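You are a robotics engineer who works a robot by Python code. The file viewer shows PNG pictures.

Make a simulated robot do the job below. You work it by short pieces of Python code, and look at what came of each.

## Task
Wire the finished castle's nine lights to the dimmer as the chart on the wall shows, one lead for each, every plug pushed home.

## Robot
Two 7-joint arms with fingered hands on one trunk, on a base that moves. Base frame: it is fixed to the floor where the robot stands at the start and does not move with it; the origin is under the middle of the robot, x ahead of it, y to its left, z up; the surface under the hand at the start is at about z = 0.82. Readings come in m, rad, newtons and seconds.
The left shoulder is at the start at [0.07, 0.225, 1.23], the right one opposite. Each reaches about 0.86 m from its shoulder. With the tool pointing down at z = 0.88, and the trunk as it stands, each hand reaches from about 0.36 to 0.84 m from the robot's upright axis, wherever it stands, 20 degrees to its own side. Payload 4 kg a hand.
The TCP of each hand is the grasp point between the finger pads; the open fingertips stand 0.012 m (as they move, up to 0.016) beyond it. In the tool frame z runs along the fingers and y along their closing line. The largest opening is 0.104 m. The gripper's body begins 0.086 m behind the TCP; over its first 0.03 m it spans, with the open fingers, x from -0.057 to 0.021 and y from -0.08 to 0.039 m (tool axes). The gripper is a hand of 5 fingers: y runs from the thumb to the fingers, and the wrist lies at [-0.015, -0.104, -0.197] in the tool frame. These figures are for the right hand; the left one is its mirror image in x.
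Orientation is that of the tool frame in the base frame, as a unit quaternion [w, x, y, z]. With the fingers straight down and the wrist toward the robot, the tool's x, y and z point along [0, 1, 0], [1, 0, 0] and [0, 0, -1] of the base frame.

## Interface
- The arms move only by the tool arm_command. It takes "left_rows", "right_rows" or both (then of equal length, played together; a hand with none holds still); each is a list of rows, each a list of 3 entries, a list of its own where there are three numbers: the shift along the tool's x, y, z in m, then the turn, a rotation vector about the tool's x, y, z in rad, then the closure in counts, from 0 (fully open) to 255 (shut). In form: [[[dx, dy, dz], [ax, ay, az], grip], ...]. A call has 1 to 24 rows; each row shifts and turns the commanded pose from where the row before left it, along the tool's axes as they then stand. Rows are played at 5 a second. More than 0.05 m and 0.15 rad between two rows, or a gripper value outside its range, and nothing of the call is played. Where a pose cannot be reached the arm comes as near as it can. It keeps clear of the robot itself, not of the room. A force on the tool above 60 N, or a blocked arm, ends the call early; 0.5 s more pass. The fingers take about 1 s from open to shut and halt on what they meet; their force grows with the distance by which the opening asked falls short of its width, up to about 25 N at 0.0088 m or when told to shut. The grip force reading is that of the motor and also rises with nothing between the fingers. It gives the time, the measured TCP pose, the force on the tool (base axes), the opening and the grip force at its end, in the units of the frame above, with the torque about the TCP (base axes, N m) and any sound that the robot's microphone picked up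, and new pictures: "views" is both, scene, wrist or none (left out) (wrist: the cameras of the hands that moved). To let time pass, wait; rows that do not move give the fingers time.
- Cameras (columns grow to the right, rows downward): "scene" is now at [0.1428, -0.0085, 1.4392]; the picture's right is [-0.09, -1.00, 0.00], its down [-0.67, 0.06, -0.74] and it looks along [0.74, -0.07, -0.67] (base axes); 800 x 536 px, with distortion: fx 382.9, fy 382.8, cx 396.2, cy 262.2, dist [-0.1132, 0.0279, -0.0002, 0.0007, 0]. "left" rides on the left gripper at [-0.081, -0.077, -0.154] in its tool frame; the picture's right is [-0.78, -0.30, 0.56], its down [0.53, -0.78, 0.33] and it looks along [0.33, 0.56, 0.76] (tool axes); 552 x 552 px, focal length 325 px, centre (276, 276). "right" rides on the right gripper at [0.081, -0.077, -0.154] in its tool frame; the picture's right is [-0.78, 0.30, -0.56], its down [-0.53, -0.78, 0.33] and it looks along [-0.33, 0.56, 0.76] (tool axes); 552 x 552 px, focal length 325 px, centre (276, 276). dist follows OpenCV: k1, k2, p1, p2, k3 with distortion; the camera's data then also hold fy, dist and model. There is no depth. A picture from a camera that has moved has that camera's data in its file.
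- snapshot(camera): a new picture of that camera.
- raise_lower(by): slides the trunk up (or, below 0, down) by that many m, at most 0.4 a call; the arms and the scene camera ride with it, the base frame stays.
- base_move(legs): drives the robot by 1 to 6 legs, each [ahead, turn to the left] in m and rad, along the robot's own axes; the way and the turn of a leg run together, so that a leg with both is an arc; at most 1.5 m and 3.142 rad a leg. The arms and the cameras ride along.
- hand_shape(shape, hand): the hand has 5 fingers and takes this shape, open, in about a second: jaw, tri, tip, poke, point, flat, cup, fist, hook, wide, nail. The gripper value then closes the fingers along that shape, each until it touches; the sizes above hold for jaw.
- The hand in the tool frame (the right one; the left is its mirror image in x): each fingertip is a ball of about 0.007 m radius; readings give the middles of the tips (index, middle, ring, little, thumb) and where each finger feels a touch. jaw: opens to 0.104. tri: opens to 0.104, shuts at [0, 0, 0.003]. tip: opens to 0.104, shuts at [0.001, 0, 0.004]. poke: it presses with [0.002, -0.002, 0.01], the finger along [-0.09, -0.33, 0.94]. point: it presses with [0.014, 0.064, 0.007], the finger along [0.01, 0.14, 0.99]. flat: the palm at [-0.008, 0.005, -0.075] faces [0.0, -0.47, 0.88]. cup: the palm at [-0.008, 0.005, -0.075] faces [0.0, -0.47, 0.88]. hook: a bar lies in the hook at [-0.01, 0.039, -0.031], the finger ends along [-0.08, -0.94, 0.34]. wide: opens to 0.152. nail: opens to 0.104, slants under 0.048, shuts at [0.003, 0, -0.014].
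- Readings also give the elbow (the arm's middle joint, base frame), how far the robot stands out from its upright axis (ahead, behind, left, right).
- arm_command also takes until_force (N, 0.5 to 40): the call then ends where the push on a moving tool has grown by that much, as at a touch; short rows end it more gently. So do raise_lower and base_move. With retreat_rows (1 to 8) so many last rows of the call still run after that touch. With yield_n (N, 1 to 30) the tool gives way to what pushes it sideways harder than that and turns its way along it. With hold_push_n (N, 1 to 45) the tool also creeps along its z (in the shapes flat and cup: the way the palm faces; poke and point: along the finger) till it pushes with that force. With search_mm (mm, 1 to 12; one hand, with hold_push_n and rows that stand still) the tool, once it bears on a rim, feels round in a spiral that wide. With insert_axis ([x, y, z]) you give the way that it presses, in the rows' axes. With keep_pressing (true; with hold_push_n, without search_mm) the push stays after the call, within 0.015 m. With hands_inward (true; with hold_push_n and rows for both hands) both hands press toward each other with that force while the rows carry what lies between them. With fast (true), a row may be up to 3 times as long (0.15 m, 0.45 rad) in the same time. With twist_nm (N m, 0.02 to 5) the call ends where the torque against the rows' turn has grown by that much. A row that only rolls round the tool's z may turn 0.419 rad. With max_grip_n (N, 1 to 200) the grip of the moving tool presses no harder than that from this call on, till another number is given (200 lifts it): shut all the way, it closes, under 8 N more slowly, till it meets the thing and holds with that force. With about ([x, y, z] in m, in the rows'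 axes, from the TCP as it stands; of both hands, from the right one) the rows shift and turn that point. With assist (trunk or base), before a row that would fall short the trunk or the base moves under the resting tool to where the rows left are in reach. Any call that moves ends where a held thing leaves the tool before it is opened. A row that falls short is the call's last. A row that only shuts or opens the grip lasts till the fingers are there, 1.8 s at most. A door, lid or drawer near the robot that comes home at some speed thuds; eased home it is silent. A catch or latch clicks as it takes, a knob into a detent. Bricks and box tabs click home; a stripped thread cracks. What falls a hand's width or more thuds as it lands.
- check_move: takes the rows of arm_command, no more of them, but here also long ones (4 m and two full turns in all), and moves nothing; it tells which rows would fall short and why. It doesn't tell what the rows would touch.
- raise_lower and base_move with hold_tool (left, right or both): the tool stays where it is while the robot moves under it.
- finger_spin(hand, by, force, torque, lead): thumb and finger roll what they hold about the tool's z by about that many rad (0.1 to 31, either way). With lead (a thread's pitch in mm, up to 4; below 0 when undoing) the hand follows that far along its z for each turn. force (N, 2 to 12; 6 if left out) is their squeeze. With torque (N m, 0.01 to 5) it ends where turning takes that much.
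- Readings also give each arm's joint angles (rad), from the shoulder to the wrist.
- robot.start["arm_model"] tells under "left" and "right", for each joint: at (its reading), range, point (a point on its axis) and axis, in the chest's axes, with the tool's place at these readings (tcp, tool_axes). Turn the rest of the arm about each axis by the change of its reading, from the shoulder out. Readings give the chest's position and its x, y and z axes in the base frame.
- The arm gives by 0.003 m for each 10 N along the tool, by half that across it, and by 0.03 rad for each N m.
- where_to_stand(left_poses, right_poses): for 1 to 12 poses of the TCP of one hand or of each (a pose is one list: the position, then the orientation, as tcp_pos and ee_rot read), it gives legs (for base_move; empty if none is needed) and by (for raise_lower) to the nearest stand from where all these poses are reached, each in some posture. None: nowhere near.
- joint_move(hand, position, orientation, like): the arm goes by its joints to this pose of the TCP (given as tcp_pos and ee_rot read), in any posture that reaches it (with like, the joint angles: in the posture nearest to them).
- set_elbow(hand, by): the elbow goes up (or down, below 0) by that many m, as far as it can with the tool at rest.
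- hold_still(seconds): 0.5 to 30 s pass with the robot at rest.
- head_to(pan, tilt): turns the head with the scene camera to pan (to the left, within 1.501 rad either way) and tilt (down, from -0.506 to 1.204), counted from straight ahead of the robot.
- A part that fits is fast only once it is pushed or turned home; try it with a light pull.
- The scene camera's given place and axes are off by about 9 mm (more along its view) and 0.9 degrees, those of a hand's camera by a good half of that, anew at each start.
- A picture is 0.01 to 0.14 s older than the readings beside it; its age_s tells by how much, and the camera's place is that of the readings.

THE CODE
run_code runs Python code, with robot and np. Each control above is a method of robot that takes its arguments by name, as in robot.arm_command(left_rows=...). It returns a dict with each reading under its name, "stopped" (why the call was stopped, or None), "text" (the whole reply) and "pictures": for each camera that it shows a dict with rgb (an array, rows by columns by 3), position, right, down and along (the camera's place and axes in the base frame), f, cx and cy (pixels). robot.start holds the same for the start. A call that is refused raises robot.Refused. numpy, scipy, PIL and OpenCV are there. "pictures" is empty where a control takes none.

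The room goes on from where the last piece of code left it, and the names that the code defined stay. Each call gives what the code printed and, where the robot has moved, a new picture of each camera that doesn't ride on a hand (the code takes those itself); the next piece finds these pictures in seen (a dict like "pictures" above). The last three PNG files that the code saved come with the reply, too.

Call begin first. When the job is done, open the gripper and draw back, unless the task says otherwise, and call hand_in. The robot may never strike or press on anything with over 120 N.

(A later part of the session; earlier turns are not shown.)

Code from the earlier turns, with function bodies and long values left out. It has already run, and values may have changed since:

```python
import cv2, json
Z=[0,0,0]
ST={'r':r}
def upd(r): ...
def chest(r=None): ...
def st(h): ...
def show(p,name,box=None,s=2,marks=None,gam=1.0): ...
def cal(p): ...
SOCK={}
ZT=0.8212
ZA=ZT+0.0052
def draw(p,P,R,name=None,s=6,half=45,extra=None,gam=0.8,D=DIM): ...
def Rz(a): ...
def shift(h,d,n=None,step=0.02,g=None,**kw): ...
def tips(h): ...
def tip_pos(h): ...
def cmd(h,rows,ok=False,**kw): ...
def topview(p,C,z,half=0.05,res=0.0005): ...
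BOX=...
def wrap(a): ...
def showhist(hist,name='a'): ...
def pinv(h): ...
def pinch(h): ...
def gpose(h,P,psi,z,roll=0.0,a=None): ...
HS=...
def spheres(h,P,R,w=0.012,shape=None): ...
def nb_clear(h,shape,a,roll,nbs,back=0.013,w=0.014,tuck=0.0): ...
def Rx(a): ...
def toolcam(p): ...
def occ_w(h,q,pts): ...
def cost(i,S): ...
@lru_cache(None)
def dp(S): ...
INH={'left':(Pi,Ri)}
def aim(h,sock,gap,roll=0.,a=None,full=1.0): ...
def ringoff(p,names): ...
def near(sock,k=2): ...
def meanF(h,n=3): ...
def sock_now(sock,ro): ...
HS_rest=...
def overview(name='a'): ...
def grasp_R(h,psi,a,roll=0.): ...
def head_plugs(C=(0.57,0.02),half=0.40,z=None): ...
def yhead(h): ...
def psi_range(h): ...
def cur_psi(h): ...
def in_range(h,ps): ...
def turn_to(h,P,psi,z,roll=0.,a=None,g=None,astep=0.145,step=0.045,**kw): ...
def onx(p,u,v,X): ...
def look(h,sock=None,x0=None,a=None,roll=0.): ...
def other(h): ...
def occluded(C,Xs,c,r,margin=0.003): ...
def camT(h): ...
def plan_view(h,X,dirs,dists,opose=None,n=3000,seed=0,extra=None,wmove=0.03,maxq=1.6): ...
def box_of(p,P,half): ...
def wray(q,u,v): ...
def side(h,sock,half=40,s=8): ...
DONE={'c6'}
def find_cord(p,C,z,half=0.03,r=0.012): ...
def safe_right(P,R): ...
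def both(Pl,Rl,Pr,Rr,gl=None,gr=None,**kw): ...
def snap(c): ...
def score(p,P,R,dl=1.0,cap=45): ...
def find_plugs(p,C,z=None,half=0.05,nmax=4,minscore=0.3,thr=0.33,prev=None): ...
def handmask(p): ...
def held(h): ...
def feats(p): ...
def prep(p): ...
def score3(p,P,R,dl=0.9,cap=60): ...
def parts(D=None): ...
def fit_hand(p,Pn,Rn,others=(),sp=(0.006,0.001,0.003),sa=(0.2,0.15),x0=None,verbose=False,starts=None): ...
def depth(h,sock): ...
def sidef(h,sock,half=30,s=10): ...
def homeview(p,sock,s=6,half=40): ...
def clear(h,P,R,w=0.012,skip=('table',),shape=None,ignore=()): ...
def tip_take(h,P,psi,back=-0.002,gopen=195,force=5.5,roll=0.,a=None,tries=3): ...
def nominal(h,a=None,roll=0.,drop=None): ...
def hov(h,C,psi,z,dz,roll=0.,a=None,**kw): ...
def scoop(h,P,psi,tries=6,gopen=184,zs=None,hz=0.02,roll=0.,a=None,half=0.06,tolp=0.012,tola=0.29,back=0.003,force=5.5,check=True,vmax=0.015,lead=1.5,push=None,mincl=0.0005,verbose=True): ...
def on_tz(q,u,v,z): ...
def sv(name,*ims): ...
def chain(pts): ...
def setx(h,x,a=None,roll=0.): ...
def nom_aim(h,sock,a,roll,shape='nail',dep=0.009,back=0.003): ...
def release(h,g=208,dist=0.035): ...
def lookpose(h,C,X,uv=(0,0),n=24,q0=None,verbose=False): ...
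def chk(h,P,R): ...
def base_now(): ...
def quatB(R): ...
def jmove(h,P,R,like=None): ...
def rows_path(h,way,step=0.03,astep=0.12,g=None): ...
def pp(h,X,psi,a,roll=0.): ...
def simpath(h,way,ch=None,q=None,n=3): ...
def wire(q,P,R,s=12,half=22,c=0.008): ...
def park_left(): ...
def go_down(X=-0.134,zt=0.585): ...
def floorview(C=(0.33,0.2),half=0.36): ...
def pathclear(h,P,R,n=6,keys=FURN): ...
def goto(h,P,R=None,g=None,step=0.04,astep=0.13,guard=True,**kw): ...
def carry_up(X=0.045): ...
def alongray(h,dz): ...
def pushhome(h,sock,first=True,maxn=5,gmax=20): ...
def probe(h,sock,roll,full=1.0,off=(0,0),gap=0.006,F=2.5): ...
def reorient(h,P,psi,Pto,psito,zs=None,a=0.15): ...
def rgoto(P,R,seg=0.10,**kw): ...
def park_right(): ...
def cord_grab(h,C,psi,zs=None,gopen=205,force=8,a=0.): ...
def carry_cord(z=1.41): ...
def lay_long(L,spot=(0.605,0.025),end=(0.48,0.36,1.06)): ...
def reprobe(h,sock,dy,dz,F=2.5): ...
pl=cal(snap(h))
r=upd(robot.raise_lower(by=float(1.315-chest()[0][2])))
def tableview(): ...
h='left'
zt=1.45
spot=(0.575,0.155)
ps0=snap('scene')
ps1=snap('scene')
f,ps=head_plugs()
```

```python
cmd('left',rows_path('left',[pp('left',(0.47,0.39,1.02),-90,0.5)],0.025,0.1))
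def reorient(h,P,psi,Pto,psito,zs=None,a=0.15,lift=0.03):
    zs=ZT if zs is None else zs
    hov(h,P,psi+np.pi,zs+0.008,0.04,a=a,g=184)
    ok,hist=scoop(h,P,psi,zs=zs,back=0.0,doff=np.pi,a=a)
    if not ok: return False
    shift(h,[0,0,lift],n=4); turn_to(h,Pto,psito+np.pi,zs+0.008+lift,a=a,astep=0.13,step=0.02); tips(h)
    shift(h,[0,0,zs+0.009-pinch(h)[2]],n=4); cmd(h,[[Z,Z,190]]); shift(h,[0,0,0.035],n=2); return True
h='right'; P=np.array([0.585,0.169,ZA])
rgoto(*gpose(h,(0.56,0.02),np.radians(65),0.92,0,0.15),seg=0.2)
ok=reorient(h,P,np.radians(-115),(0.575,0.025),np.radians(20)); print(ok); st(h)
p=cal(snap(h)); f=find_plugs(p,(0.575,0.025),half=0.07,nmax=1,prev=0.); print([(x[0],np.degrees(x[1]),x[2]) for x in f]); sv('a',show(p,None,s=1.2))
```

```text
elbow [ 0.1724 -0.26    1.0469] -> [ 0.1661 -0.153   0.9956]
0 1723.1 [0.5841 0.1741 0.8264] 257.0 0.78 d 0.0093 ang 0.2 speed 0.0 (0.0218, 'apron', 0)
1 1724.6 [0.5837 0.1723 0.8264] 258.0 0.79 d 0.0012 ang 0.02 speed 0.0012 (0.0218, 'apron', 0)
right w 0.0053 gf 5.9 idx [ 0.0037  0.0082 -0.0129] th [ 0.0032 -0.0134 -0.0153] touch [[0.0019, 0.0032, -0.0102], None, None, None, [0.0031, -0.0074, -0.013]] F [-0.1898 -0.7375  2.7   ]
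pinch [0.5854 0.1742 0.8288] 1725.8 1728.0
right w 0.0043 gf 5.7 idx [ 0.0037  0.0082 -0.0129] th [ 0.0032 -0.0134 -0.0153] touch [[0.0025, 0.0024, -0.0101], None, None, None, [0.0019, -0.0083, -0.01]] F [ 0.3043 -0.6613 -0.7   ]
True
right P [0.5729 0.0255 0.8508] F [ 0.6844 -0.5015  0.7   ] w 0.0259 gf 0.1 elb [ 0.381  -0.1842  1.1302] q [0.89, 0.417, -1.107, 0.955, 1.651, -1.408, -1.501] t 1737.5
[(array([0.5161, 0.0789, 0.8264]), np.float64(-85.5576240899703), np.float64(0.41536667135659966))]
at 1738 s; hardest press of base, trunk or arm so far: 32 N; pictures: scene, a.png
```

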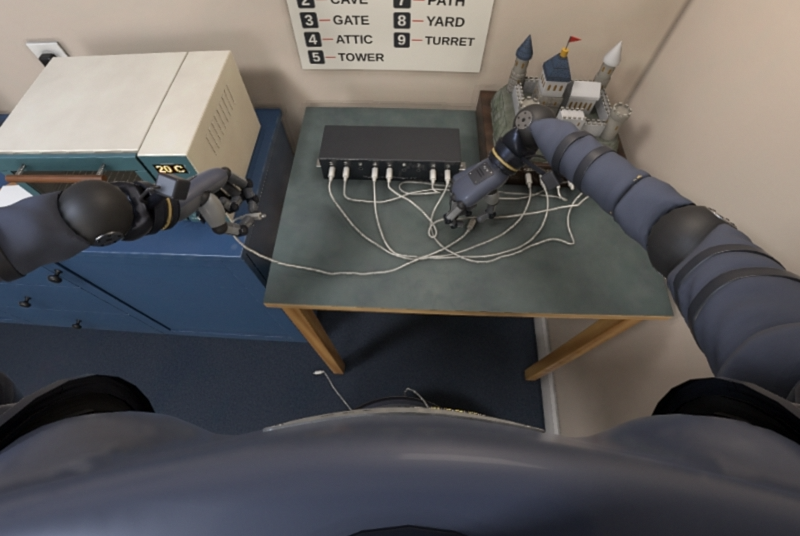

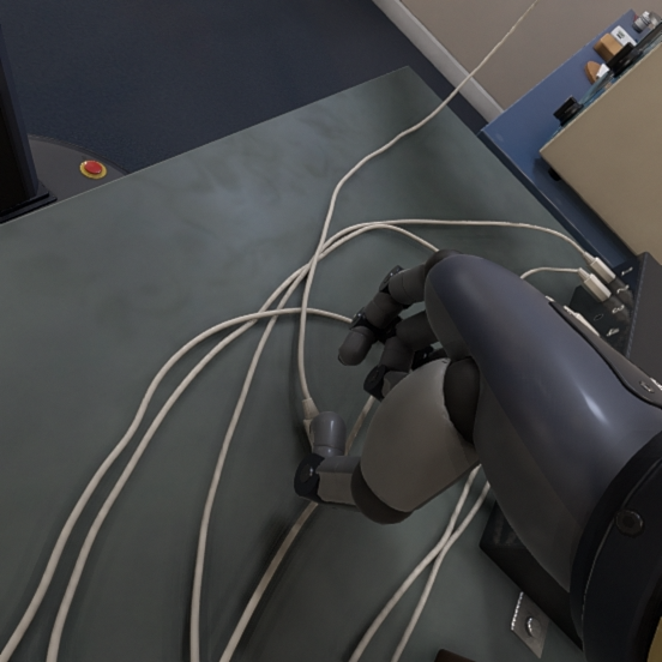

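```python
hov(h,(0.58,0.02,0),np.radians(0),ZT+0.008,0.035,g=184); st(h)
p=cal(snap(h)); f=find_plugs(p,(0.58,0.01),half=0.05,nmax=2,prev=0.); print([(x[0],np.degrees(x[1]),x[2]) for x in f]); sv('a',draw(p,f[0][0],Rz(f[0][1])),show(p,None,s=1))
```

```text
right P [0.5864 0.0366 0.8498] F [-0.2586  0.3648  0.7   ] w 0.0281 gf 0.2 elb [ 0.253  -0.0538  1.0082] q [0.33, -0.03, -0.642, 1.401, -0.579, -1.792, 2.26] t 1748.6
[(array([0.6031, 0.0196, 0.8264]), np.float64(-24.510098933360776), np.float64(0.5767110687128999))]
at 1749 s; hardest press of base, trunk or arm so far: 32 N; pictures: scene, a.png
```

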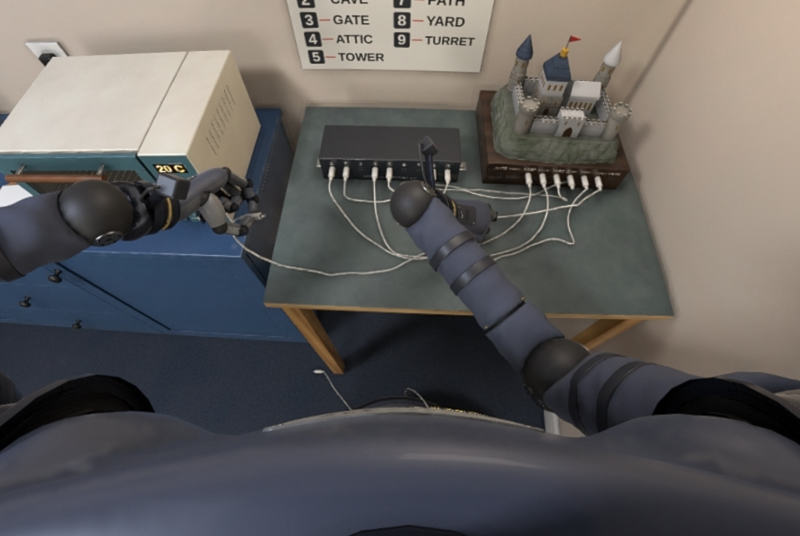

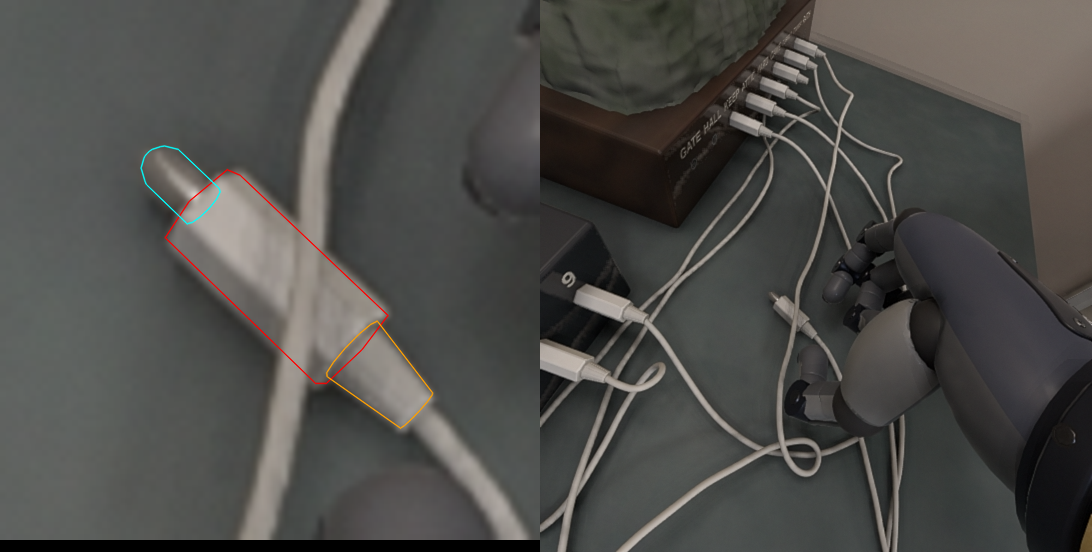

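```python
for k in range(4):
    shift('left',[-0.012,0.012,0.012],n=3)
    p=cal(snap(h)); f=find_plugs(p,(0.59,0.025),half=0.05,nmax=1,prev=-0.5); print([(x[0],np.degrees(x[1]),x[2]) for x in f])
    if f and f[0][0][0]<0.582: break
sv('a',draw(p,f[0][0],Rz(f[0][1])),show(p,None,s=1))
```

```text
[(array([0.6031, 0.0223, 0.8264]), np.float64(-20.754880411823756), np.float64(0.6140725192828647))]
[(array([0.5975, 0.0261, 0.8264]), np.float64(-22.31755994162268), np.float64(0.5335699603635314))]
[(array([0.5854, 0.0299, 0.8264]), np.float64(-21.842077422910478), np.float64(0.5204958803811024))]
[(array([0.5632, 0.0444, 0.8264]), np.float64(-40.91971930871719), np.float64(0.32287308624824196))]
at 1757 s; hardest press of base, trunk or arm so far: 32 N; pictures: scene, a.png
```

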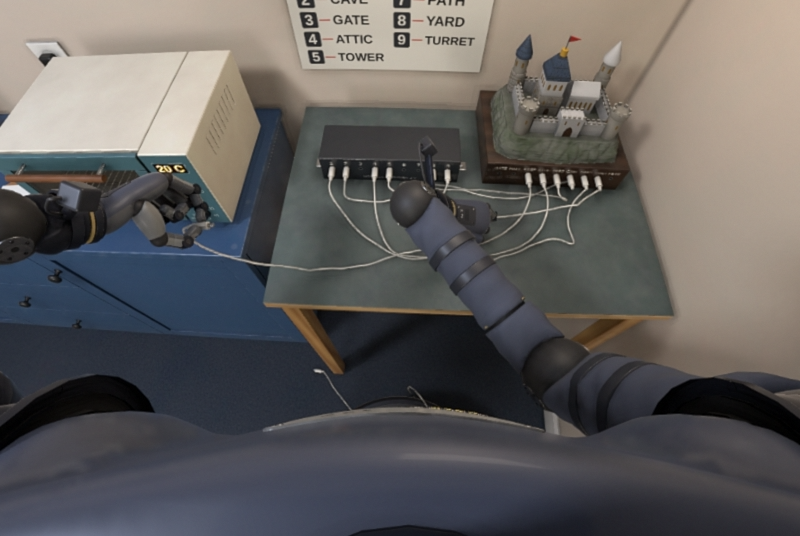

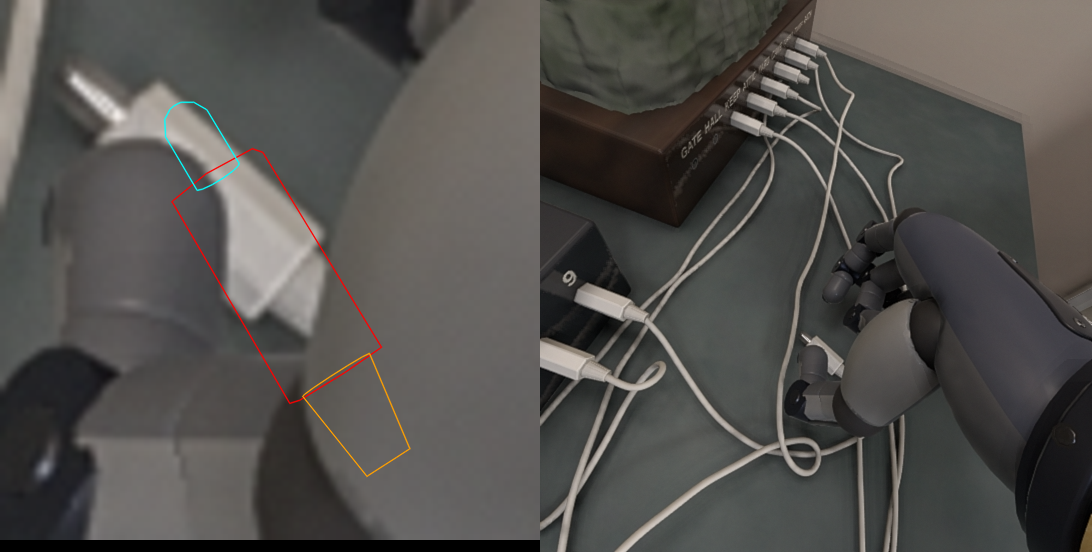

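```python
P=np.array([0.572,0.036,ZA]); psi=np.radians(-25)
hov(h,P+[-0.006,0,0],psi+0.33,ZT+0.008,0.022,g=184)
ok,hist=scoop(h,P,psi,back=0.004,doff=0.33,half=0.04); print(ok); st(h)
if ok:
    shift('left',[0.03,-0.02,-0.03],n=2)
    shift(h,[-0.003,0.003,0.015],n=4); shift(h,[0,0.01,0.035],n=3); tips(h)
    p,im,ro=look(h); x1=INH[h+'x'].copy(); sv('a',im,wire(toolcam(p),*INH[h],half=34,c=0,s=8),show(p,None,s=1))
    way=[(aim(h,'d6',0.07,roll=0.5)[0]+[0,0,0.02],aim(h,'d6',0.07,roll=0.5)[1]),aim(h,'d6',-0.013,roll=0.5)]
    t=robot.check_move(right_rows=rows_path(h,way,0.03,0.14))['text']; print(t[:200], clear(h,*aim(h,'d6',-0.009,roll=0.5),0.006))
```

```text
0 1761.0 [0.5708 0.0415 0.8264] -26.0 0.54 d 0.006 ang 0.02 speed 0.0 (0.0219, 'apron', 0)
1 1762.0 [0.5704 0.0426 0.8264] -24.0 0.6 d 0.0003 ang 0.03 speed 0.0012 (0.0219, 'apron', 0)
right w 0.0046 gf 5.2 idx [ 0.004   0.0075 -0.0141] th [ 0.0022 -0.0139 -0.0156] touch [[0.0046, 0.0037, -0.0085], None, None, None, [0.0006, -0.0076, -0.0109]] F [-0.9126  0.6687  3.2   ]
pinch [0.5678 0.043  0.8307] 1763.1 1765.2
True
right P [0.5709 0.0421 0.8165] F [-0.9126  0.6687  3.2   ] w 0.0046 gf 5.2 elb [ 0.2582 -0.0495  1.0144] q [0.353, -0.03, -0.723, 1.283, -0.506, -1.813, 2.456] t 1765.2
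right w 0.0044 gf 5.1 idx [ 0.004   0.0075 -0.0141] th [ 0.0019 -0.0126 -0.015 ] touch [[0.0033, 0.0027, -0.0093], None, None, None, [0.0002, -0.0076, -0.0111]] F [ 0.0988  0.0152 -0.1   ]
in hand [-0.4  0.1  0.2 -1.2  0.1  1.8] score 0.61 Pi [ 0.0008 -0.0023 -0.0109]
every row is in reach
right fingertips at the last pose, as now bent (base frame): [[0.712, 0.042, 0.858], [0.685, 0.036, 0.897], [0.668, 0.043, 0.899], [0.655, 0.044, 0.901], [0.713, 0.06, 0.869]] (-0.0068, 'd8', 19)
at 1770 s; hardest press of base, trunk or arm so far: 32 N; pictures: scene, a.png
```

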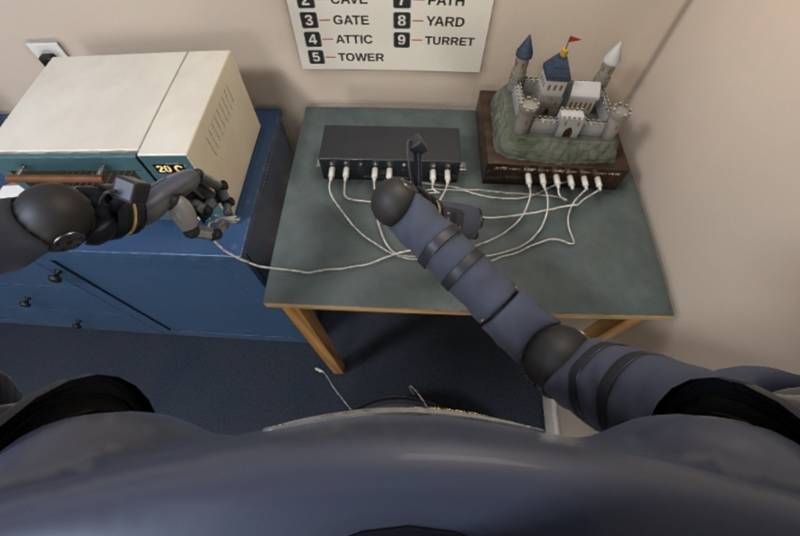

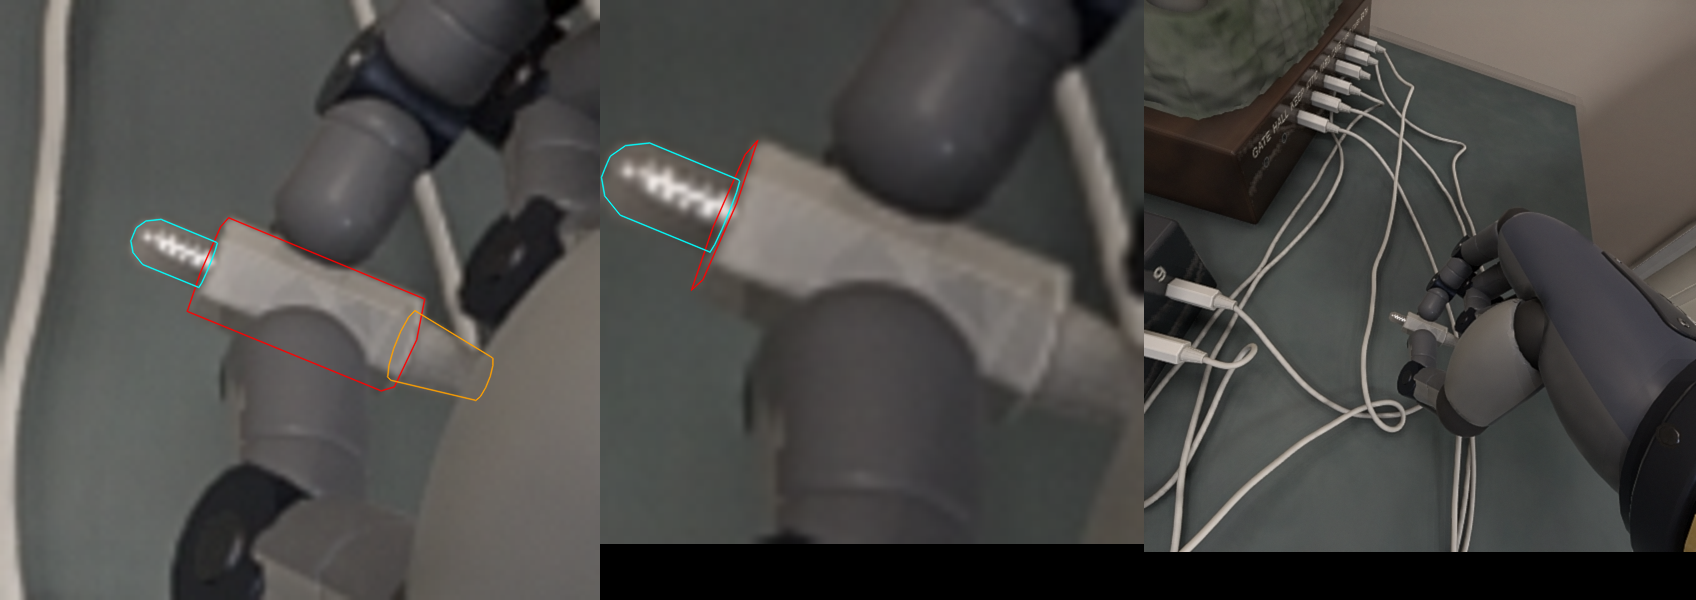

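```python
import inspect
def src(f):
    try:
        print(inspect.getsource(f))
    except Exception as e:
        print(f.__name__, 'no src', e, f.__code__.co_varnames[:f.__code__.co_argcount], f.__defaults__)
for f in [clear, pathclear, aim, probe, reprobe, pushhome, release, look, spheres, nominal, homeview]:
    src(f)
print(DONE, h)
st('left'); st('right')
```

```text
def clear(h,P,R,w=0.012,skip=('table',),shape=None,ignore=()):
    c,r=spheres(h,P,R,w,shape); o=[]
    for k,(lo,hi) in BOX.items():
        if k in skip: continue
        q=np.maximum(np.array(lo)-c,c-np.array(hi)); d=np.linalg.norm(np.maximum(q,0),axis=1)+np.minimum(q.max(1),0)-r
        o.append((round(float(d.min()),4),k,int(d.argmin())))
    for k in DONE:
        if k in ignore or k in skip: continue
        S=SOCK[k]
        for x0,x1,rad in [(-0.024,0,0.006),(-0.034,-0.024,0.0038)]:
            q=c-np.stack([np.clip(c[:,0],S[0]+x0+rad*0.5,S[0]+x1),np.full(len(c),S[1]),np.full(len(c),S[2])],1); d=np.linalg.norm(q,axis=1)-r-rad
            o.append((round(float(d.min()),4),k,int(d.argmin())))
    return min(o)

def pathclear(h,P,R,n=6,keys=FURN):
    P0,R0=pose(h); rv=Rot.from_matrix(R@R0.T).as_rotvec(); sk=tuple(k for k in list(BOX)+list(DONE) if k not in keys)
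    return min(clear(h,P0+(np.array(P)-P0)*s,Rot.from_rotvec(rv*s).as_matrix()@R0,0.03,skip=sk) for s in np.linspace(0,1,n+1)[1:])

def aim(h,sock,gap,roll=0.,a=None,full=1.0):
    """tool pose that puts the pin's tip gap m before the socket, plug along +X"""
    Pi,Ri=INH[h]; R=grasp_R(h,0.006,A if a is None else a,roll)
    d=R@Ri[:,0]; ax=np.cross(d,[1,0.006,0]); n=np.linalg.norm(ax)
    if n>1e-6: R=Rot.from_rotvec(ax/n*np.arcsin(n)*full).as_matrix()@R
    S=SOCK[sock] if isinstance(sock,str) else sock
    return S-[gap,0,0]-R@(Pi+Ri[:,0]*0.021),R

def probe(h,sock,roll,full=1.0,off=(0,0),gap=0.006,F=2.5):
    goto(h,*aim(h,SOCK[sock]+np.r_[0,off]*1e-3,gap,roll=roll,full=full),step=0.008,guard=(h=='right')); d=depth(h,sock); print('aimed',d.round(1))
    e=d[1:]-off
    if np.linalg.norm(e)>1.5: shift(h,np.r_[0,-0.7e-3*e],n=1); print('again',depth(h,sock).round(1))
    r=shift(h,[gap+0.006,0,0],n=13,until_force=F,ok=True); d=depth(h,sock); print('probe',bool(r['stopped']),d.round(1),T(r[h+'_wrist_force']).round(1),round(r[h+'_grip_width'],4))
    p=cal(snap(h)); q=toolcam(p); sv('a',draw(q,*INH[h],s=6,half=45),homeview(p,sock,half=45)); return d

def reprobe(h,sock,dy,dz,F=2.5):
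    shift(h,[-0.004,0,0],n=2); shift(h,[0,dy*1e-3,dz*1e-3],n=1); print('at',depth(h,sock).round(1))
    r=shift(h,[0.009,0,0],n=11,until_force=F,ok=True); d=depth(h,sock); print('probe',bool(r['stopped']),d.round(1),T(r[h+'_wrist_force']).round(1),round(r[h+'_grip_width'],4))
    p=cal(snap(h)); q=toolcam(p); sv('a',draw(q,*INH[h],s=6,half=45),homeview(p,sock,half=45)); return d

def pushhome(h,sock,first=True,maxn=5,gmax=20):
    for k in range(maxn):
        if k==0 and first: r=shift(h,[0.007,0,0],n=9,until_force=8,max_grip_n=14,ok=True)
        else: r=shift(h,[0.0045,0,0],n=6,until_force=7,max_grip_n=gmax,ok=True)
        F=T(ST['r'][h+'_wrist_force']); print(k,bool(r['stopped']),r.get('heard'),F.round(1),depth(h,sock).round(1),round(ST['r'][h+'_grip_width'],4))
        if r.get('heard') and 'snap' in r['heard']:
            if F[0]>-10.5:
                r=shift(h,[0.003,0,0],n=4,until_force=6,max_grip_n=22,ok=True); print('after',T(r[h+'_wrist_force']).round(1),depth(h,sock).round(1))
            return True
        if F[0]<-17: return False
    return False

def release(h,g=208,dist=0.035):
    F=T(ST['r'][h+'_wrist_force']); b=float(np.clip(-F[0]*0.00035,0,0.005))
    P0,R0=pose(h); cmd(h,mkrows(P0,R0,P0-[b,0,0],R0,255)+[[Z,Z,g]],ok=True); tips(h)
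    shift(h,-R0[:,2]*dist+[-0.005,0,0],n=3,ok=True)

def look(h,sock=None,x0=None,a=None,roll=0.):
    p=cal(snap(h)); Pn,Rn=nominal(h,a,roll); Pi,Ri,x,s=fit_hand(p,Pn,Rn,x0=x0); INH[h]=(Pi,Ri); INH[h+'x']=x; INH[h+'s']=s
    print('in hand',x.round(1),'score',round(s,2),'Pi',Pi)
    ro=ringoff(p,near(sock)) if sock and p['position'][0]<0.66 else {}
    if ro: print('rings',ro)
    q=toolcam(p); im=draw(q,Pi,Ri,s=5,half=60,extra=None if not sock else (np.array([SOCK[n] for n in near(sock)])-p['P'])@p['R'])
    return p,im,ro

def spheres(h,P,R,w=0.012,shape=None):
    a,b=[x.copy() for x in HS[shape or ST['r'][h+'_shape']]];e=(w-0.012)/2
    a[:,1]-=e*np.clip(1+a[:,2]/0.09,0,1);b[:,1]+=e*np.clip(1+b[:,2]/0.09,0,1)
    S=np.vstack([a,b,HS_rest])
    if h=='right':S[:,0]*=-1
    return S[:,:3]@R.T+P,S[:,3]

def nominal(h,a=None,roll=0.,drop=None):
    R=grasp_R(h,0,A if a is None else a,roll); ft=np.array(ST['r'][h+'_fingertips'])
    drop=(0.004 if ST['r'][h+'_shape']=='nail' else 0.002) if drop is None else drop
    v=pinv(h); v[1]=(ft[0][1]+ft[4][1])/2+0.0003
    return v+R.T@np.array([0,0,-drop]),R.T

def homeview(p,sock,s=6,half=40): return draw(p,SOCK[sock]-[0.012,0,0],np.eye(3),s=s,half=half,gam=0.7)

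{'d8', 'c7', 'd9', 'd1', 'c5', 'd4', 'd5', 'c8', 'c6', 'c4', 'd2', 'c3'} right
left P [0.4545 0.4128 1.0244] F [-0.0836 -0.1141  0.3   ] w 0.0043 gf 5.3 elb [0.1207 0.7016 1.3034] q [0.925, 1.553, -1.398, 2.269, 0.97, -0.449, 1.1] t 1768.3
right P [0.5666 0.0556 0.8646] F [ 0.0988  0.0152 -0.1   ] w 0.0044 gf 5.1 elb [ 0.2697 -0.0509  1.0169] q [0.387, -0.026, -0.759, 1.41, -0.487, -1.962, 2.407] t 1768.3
at 1770 s; hardest press of base, trunk or arm so far: 32 N; pictures: none, as the robot has not moved
```

```python
print({k:v.round(4) for k,v in SOCK.items()})
print(INH['right'], INH['rightx'])
print(HS['nail']); print(HS_rest); print(BOX)
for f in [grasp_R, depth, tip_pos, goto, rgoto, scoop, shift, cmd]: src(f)
for roll in np.arange(-0.6,1.41,0.1):
    P,R=aim('right','d6',-0.010,roll)
    print(round(roll,2), clear('right',P,R,0.006,ignore=('d6',)), clear('right',*aim('right','d6',-0.003,roll),0.006,ignore=('d6',)))
```

```text
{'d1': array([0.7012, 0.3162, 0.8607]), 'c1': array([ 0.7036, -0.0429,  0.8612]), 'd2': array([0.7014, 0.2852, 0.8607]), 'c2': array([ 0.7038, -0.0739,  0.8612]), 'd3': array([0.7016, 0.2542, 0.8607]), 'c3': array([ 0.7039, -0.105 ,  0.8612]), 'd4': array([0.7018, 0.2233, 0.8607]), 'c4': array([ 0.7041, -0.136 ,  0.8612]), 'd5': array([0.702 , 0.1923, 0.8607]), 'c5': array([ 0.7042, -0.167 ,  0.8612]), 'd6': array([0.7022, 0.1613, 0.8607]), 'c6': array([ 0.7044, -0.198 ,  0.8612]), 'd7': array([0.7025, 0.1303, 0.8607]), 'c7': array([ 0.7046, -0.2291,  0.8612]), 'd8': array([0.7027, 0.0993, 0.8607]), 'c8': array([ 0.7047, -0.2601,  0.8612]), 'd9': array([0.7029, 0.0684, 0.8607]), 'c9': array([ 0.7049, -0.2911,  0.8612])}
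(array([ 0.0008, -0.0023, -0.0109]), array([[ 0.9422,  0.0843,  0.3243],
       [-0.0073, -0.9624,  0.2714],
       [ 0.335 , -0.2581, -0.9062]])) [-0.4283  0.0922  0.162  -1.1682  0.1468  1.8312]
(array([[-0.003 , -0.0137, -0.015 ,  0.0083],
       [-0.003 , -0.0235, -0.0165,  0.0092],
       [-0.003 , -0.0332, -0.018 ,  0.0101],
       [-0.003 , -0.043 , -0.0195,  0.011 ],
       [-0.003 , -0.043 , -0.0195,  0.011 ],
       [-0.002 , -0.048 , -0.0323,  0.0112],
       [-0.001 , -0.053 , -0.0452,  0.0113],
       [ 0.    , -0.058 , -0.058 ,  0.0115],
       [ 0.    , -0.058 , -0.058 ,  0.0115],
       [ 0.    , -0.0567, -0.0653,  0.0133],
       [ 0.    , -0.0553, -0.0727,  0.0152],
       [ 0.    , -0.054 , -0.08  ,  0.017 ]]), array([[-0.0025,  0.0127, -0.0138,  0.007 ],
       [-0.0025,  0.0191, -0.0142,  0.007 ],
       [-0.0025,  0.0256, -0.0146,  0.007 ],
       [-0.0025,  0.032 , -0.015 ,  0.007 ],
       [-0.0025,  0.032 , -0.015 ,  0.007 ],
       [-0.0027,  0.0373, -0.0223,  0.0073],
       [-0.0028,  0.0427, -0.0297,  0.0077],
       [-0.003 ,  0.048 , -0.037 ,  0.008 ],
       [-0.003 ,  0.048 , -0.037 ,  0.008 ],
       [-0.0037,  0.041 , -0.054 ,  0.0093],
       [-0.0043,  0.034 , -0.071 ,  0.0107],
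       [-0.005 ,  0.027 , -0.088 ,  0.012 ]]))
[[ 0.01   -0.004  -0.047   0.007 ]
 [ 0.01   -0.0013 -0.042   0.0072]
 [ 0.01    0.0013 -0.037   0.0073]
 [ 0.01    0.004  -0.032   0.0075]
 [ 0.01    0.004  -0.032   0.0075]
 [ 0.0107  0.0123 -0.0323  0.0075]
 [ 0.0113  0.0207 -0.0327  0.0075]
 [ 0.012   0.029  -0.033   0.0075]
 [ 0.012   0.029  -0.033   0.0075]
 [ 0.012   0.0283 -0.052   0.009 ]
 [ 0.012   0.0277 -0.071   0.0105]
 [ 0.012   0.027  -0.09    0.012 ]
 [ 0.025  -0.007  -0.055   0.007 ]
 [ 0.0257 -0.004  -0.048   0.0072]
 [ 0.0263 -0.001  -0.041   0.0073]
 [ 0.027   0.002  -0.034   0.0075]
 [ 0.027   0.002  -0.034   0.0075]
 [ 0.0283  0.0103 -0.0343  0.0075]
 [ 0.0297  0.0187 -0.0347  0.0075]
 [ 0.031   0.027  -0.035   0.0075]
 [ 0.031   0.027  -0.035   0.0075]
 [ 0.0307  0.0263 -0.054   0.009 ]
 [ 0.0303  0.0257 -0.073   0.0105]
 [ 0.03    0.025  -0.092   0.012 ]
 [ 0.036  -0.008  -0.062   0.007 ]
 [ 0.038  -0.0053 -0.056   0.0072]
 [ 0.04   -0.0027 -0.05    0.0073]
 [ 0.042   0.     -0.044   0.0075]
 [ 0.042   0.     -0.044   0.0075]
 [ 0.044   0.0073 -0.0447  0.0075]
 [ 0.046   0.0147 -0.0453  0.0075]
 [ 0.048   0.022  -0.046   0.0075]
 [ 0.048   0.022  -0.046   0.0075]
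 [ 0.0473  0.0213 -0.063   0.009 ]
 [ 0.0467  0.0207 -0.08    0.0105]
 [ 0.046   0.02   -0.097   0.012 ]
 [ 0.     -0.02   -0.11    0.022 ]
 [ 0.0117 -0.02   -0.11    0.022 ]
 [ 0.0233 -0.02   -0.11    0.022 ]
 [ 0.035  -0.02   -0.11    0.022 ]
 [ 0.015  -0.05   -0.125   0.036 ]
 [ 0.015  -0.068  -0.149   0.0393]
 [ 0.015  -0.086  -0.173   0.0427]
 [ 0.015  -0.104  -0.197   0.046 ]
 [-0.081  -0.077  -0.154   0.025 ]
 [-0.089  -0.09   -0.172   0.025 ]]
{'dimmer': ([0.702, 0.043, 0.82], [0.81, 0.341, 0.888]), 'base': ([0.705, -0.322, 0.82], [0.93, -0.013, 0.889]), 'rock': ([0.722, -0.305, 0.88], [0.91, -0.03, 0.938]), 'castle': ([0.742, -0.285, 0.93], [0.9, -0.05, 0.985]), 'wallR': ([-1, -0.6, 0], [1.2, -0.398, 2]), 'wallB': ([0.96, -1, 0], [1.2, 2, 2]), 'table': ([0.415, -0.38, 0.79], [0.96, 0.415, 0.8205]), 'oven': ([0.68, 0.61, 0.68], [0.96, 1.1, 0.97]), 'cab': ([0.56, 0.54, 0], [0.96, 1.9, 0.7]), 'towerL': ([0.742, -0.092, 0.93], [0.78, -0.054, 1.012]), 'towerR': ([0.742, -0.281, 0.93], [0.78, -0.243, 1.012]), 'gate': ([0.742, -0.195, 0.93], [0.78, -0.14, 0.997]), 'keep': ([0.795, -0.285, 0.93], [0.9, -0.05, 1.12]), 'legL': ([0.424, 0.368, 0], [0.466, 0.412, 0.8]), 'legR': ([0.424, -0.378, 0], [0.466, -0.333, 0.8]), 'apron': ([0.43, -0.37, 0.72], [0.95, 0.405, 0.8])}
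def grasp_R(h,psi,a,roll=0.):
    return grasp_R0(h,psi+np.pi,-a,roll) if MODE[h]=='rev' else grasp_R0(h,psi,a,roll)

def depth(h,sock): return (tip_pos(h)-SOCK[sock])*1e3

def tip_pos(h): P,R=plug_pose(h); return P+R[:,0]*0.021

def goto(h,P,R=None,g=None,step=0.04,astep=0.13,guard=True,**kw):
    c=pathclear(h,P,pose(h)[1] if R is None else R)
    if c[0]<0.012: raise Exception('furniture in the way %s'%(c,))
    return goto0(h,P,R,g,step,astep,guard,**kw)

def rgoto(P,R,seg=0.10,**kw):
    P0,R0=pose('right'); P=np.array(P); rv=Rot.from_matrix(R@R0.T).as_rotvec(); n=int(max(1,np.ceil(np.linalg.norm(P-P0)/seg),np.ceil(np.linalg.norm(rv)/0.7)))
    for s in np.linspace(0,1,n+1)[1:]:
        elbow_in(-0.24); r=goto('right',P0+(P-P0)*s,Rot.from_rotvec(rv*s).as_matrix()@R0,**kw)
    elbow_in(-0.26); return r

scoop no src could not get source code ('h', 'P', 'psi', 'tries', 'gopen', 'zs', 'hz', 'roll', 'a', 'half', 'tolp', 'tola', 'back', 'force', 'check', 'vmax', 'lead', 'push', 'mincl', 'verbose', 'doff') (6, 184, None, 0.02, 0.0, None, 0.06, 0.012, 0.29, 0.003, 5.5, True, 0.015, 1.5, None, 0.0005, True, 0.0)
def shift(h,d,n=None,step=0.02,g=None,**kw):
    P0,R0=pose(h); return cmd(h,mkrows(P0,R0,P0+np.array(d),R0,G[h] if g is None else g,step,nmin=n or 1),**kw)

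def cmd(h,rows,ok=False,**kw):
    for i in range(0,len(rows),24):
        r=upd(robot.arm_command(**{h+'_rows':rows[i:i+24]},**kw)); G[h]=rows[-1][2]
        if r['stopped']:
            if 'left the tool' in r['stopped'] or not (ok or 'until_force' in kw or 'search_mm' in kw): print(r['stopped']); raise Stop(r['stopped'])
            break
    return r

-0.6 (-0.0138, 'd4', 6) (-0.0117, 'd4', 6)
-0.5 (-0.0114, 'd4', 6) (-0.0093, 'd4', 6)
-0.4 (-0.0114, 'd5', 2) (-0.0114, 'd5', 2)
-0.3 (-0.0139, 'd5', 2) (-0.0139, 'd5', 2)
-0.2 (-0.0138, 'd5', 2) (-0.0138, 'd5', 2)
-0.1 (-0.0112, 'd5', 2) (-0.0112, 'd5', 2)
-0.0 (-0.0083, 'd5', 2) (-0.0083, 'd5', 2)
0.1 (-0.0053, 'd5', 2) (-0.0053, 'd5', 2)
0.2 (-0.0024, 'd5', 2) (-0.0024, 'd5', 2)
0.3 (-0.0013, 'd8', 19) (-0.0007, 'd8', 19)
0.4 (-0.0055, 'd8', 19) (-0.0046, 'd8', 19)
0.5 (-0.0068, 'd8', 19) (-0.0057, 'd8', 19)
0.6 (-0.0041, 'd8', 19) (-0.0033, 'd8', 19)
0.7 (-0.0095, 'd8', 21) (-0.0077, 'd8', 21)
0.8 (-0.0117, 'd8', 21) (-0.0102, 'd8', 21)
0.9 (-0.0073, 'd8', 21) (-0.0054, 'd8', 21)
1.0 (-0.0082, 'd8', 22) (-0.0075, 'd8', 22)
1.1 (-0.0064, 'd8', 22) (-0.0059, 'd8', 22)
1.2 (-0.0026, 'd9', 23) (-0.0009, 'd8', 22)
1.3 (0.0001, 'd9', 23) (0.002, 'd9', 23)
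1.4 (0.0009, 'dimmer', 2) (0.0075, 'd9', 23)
at 1770 s; hardest press of base, trunk or arm so far: 32 N; pictures: none, as the robot has not moved
```

```python
for roll in np.arange(0.15,0.41,0.025):
    o=[]
    for gap in (0.004,0,-0.005,-0.009):
        P,R=aim('right','d6',gap,roll)
        o.append((clear('right',P,R,0.006,ignore=('d6','d8'),skip=('table','dimmer'))[0],clear('right',P,R,0.006,ignore=('d6','d5'),skip=('table','dimmer'))[0]))
    print(round(roll,3),o)
tips('right'); print(ST['r']['right_fingertips'])
print(way if 'way' in globals() else None)
p,im,ro=look('right',None,x0=INH['rightx']); sv('a',im,show(p,None,None,1.3))
```

```text
0.15 [(-0.0032, 0.0085), (-0.0039, 0.0072), (-0.0039, 0.0065), (-0.0039, 0.0064)]
0.175 [(-0.0025, 0.0073), (-0.0031, 0.0064), (-0.0031, 0.0052), (-0.0031, 0.0051)]
0.2 [(-0.0018, 0.0059), (-0.0024, 0.0051), (-0.0024, 0.0039), (-0.0024, 0.0037)]
0.225 [(-0.0011, 0.0046), (-0.0017, 0.0039), (-0.0017, 0.0026), (-0.0017, 0.0024)]
0.25 [(-0.0004, 0.0033), (-0.0009, 0.0027), (-0.0009, 0.0013), (-0.0009, 0.0011)]
0.275 [(0.0003, 0.0021), (-0.0002, 0.0016), (-0.0002, 0.0), (-0.0002, -0.0001)]
0.3 [(0.001, 0.0009), (0.0005, 0.0005), (0.0005, -0.0012), (0.0005, -0.0013)]
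0.325 [(0.0017, -0.0003), (0.0012, -0.0005), (0.0012, -0.0023), (0.0012, -0.0025)]
0.35 [(0.0024, -0.0014), (0.002, -0.0014), (0.002, -0.0034), (0.002, -0.0036)]
0.375 [(0.0031, -0.0024), (0.0027, -0.0024), (0.0027, -0.0044), (0.0027, -0.0046)]
0.4 [(0.0038, -0.0033), (0.0034, -0.0033), (0.0034, -0.0053), (0.0034, -0.0055)]
right w 0.0044 gf 5.1 idx [ 0.004   0.0075 -0.0141] th [ 0.0019 -0.0126 -0.015 ] touch [[0.0033, 0.0027, -0.0093], None, None, None, [0.0002, -0.0076, -0.0111]] F [ 0.0988  0.0152 -0.1   ]
[[0.004, 0.0075, -0.0141], [-0.0082, -0.0025, -0.0582], [-0.0252, -0.0051, -0.0647], [-0.0371, -0.0063, -0.0698], [0.0019, -0.0126, -0.015]]
[(array([0.6141, 0.1642, 0.8703]), array([[ 0.9432, -0.0021,  0.3323],
       [-0.1609, -0.8777,  0.4514],
       [ 0.2907, -0.4792, -0.8282]])), (array([0.6971, 0.1642, 0.8503]), array([[ 0.9432, -0.0021,  0.3323],
       [-0.1609, -0.8777,  0.4514],
       [ 0.2907, -0.4792, -0.8282]]))]
in hand [-0.   0.1 -1.  -2.3 -0.2  1.7] score 0.61 Pi [ 0.0008 -0.0024 -0.0097]
at 1773 s; hardest press of base, trunk or arm so far: 32 N; pictures: a.png
```

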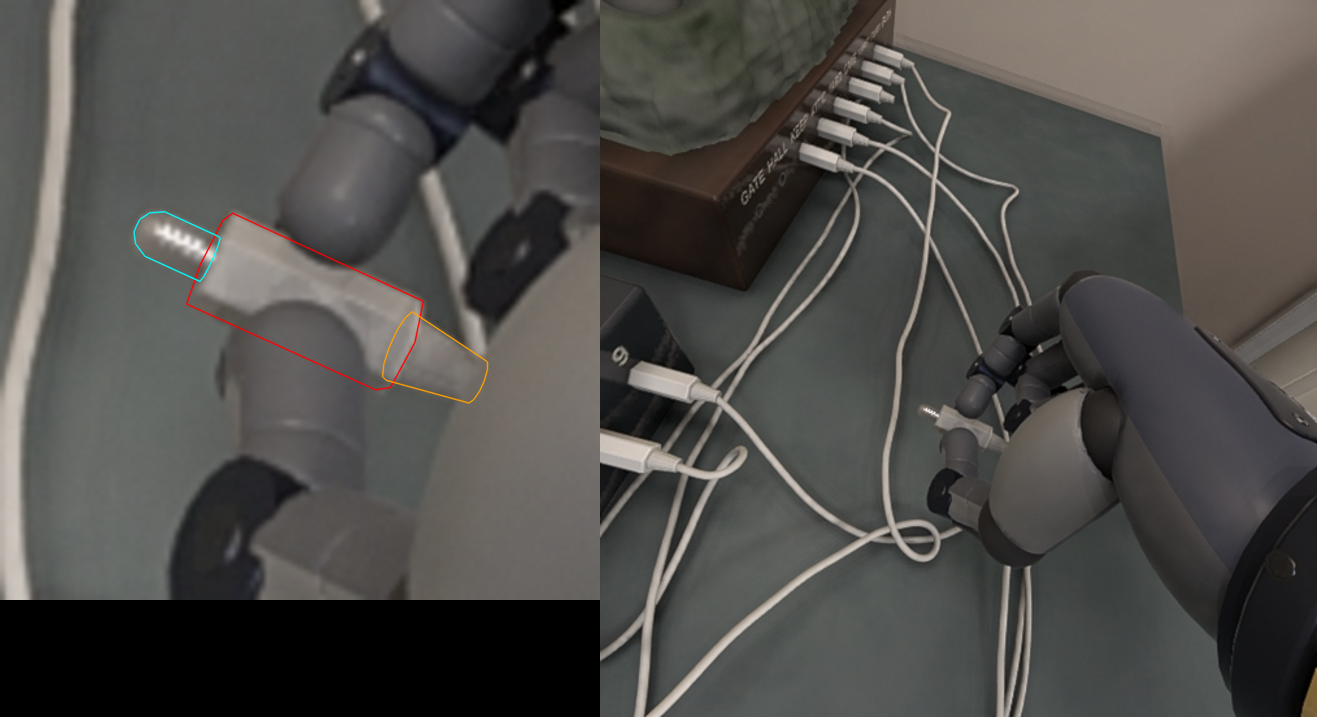

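```python
h='right'; roll=0.32
setx(h,[-0.2,0.1,-0.3,-0.5,0,1.75])
P,R=aim(h,'d6',0.06,roll); print(chk(h,P,R)[:200])
goto(h,P+[0,0,0.012],R,step=0.02,astep=0.1); tips(h)
goto(h,*aim(h,'d6',0.04,roll),step=0.012); tips(h)
p,im,ro=look(h,'d6',x0=INH['rightx']); sv('a',im,show(p,None,(120,150,420,450),2.2))
```

```text
every row is in reach
right fingertips at the last pose, as now bent (base frame): [[0.64, 0.053, 0.862], [0.612, 0.054, 0.9], [0.594, 0.06, 0.901], [0.582, 0.062, 0.902], [0.641, 0.072, 0.869]]
right w 0.0044 gf 5.5 idx [ 0.0037  0.007  -0.0137] th [ 0.0033 -0.0128 -0.0152] touch [[0.0029, 0.0019, -0.011], None, None, None, [0.0025, -0.0086, -0.0096]] F [-0.8059 -0.0231  0.8   ]
right w 0.0044 gf 5.8 idx [ 0.0037  0.007  -0.0137] th [ 0.0033 -0.0128 -0.0152] touch [[0.0021, 0.0017, -0.0112], None, None, None, [0.0023, -0.008, -0.0099]] F [0.7145 0.6161 0.6   ]
in hand [-0.3 -0.2 -1.6 -1.  -0.6  3. ] score 0.63 Pi [ 0.0002 -0.0024 -0.0093]
at 1780 s; hardest press of base, trunk or arm so far: 32 N; pictures: scene, a.png
```

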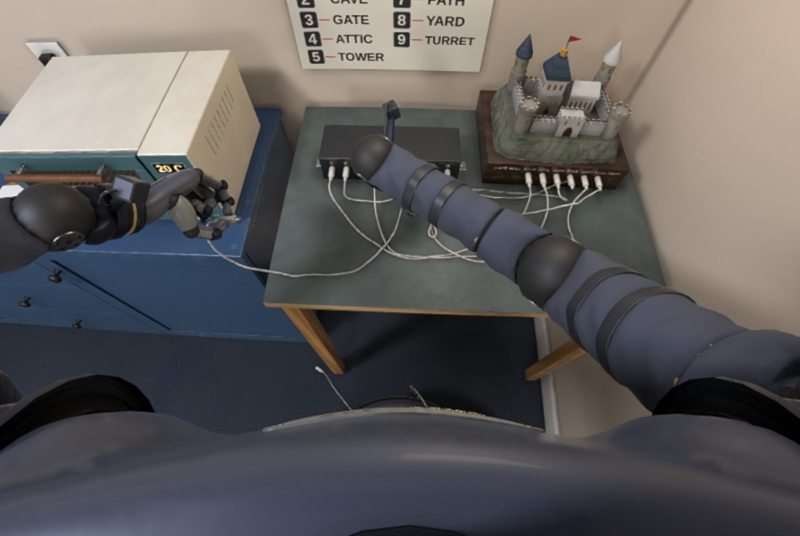

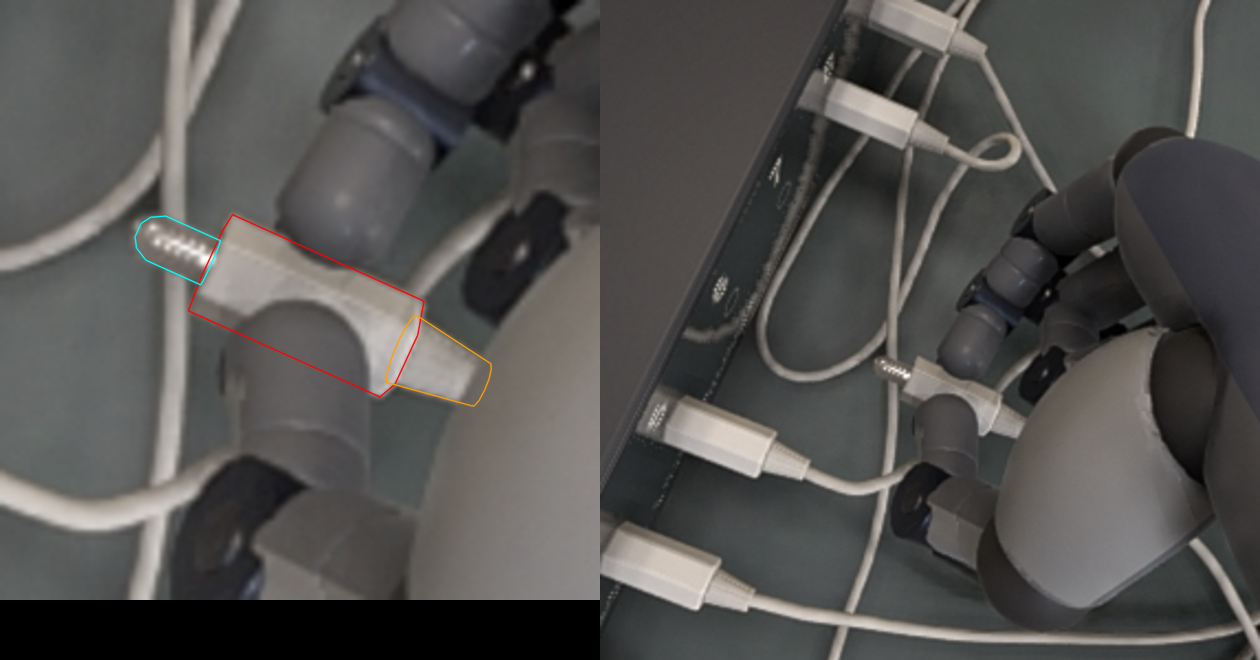

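```python
setx(h,[-0.3,-0.1,-1.0,-0.6,-0.3,2.5])
r=goto(h,*aim(h,'d6',0.018,roll),step=0.006,until_force=2.5); print(r['stopped']); tips(h)
r=goto(h,*aim(h,'d6',0.007,roll),step=0.004,until_force=2.5); print(r['stopped']); tips(h); print(depth(h,'d6').round(1))
p,im,ro=look(h,'d6',x0=INH['rightx']); print(depth(h,'d6').round(1)); sv('a',im,show(p,None,(150,170,400,420),2.6))
```

```text
None
right w 0.0037 gf 5.2 idx [ 0.0046  0.0082 -0.0128] th [ 0.0012 -0.0132 -0.015 ] touch [[0.0018, 0.0031, -0.0105], None, None, None, [-0.0004, -0.0082, -0.0101]] F [-0.1672 -0.2281 -0.4   ]
None
right w 0.0038 gf 5.0 idx [ 0.0046  0.0082 -0.0128] th [ 0.0035 -0.0129 -0.0159] touch [[0.0023, 0.0025, -0.0095], None, None, None, [0.0011, -0.0077, -0.0085]] F [ 0.0762 -0.4942  0.    ]
[-9.4  0.6 -0.2]
in hand [-0.7 -0.1 -1.9 -3.   1.1  3. ] score 0.64 Pi [-0.0003 -0.002  -0.0091]
[-10.    1.    1.6]
at 1786 s; hardest press of base, trunk or arm so far: 32 N; pictures: scene, a.png
```

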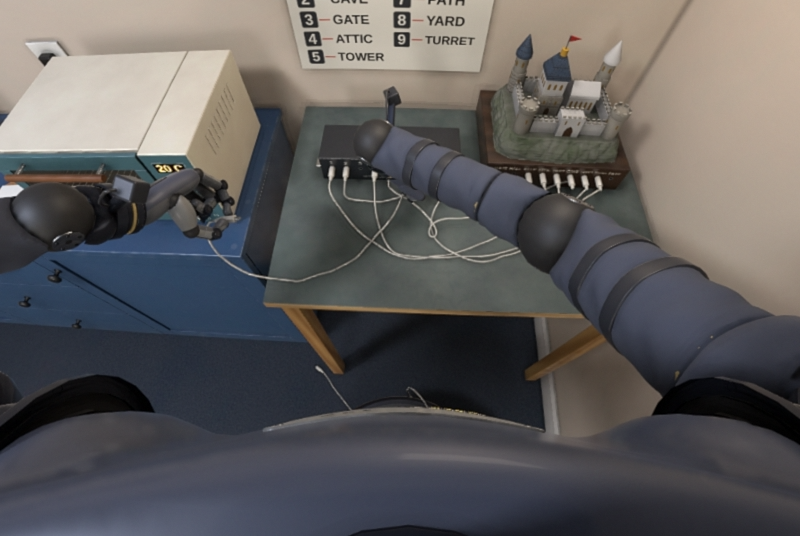

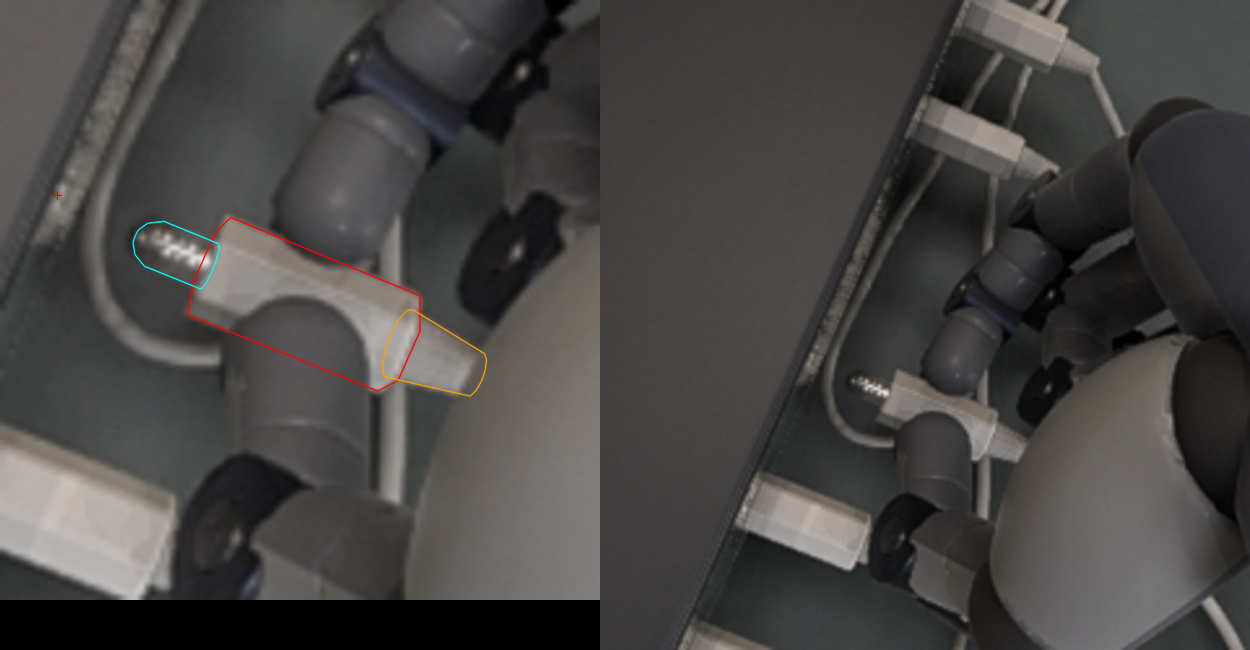

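```python
setx(h,[-0.6,-0.1,-1.5,-1.0,0.8,3.0])
d=probe(h,'d6',roll); tips(h)
```

```text
aimed [-5.   0.3 -1.3]
probe True [ 1.7 -0.2 -0.4] [-0.3  0.6  0.2] 0.0038
right w 0.0038 gf 5.4 idx [ 0.0046  0.0082 -0.0128] th [ 0.0035 -0.0129 -0.0159] touch [[0.0021, 0.0032, -0.01], None, None, None, [0.0008, -0.0081, -0.009]] F [-0.2891  0.5625  0.2   ]
at 1792 s; hardest press of base, trunk or arm so far: 32 N; pictures: scene, a.png
```

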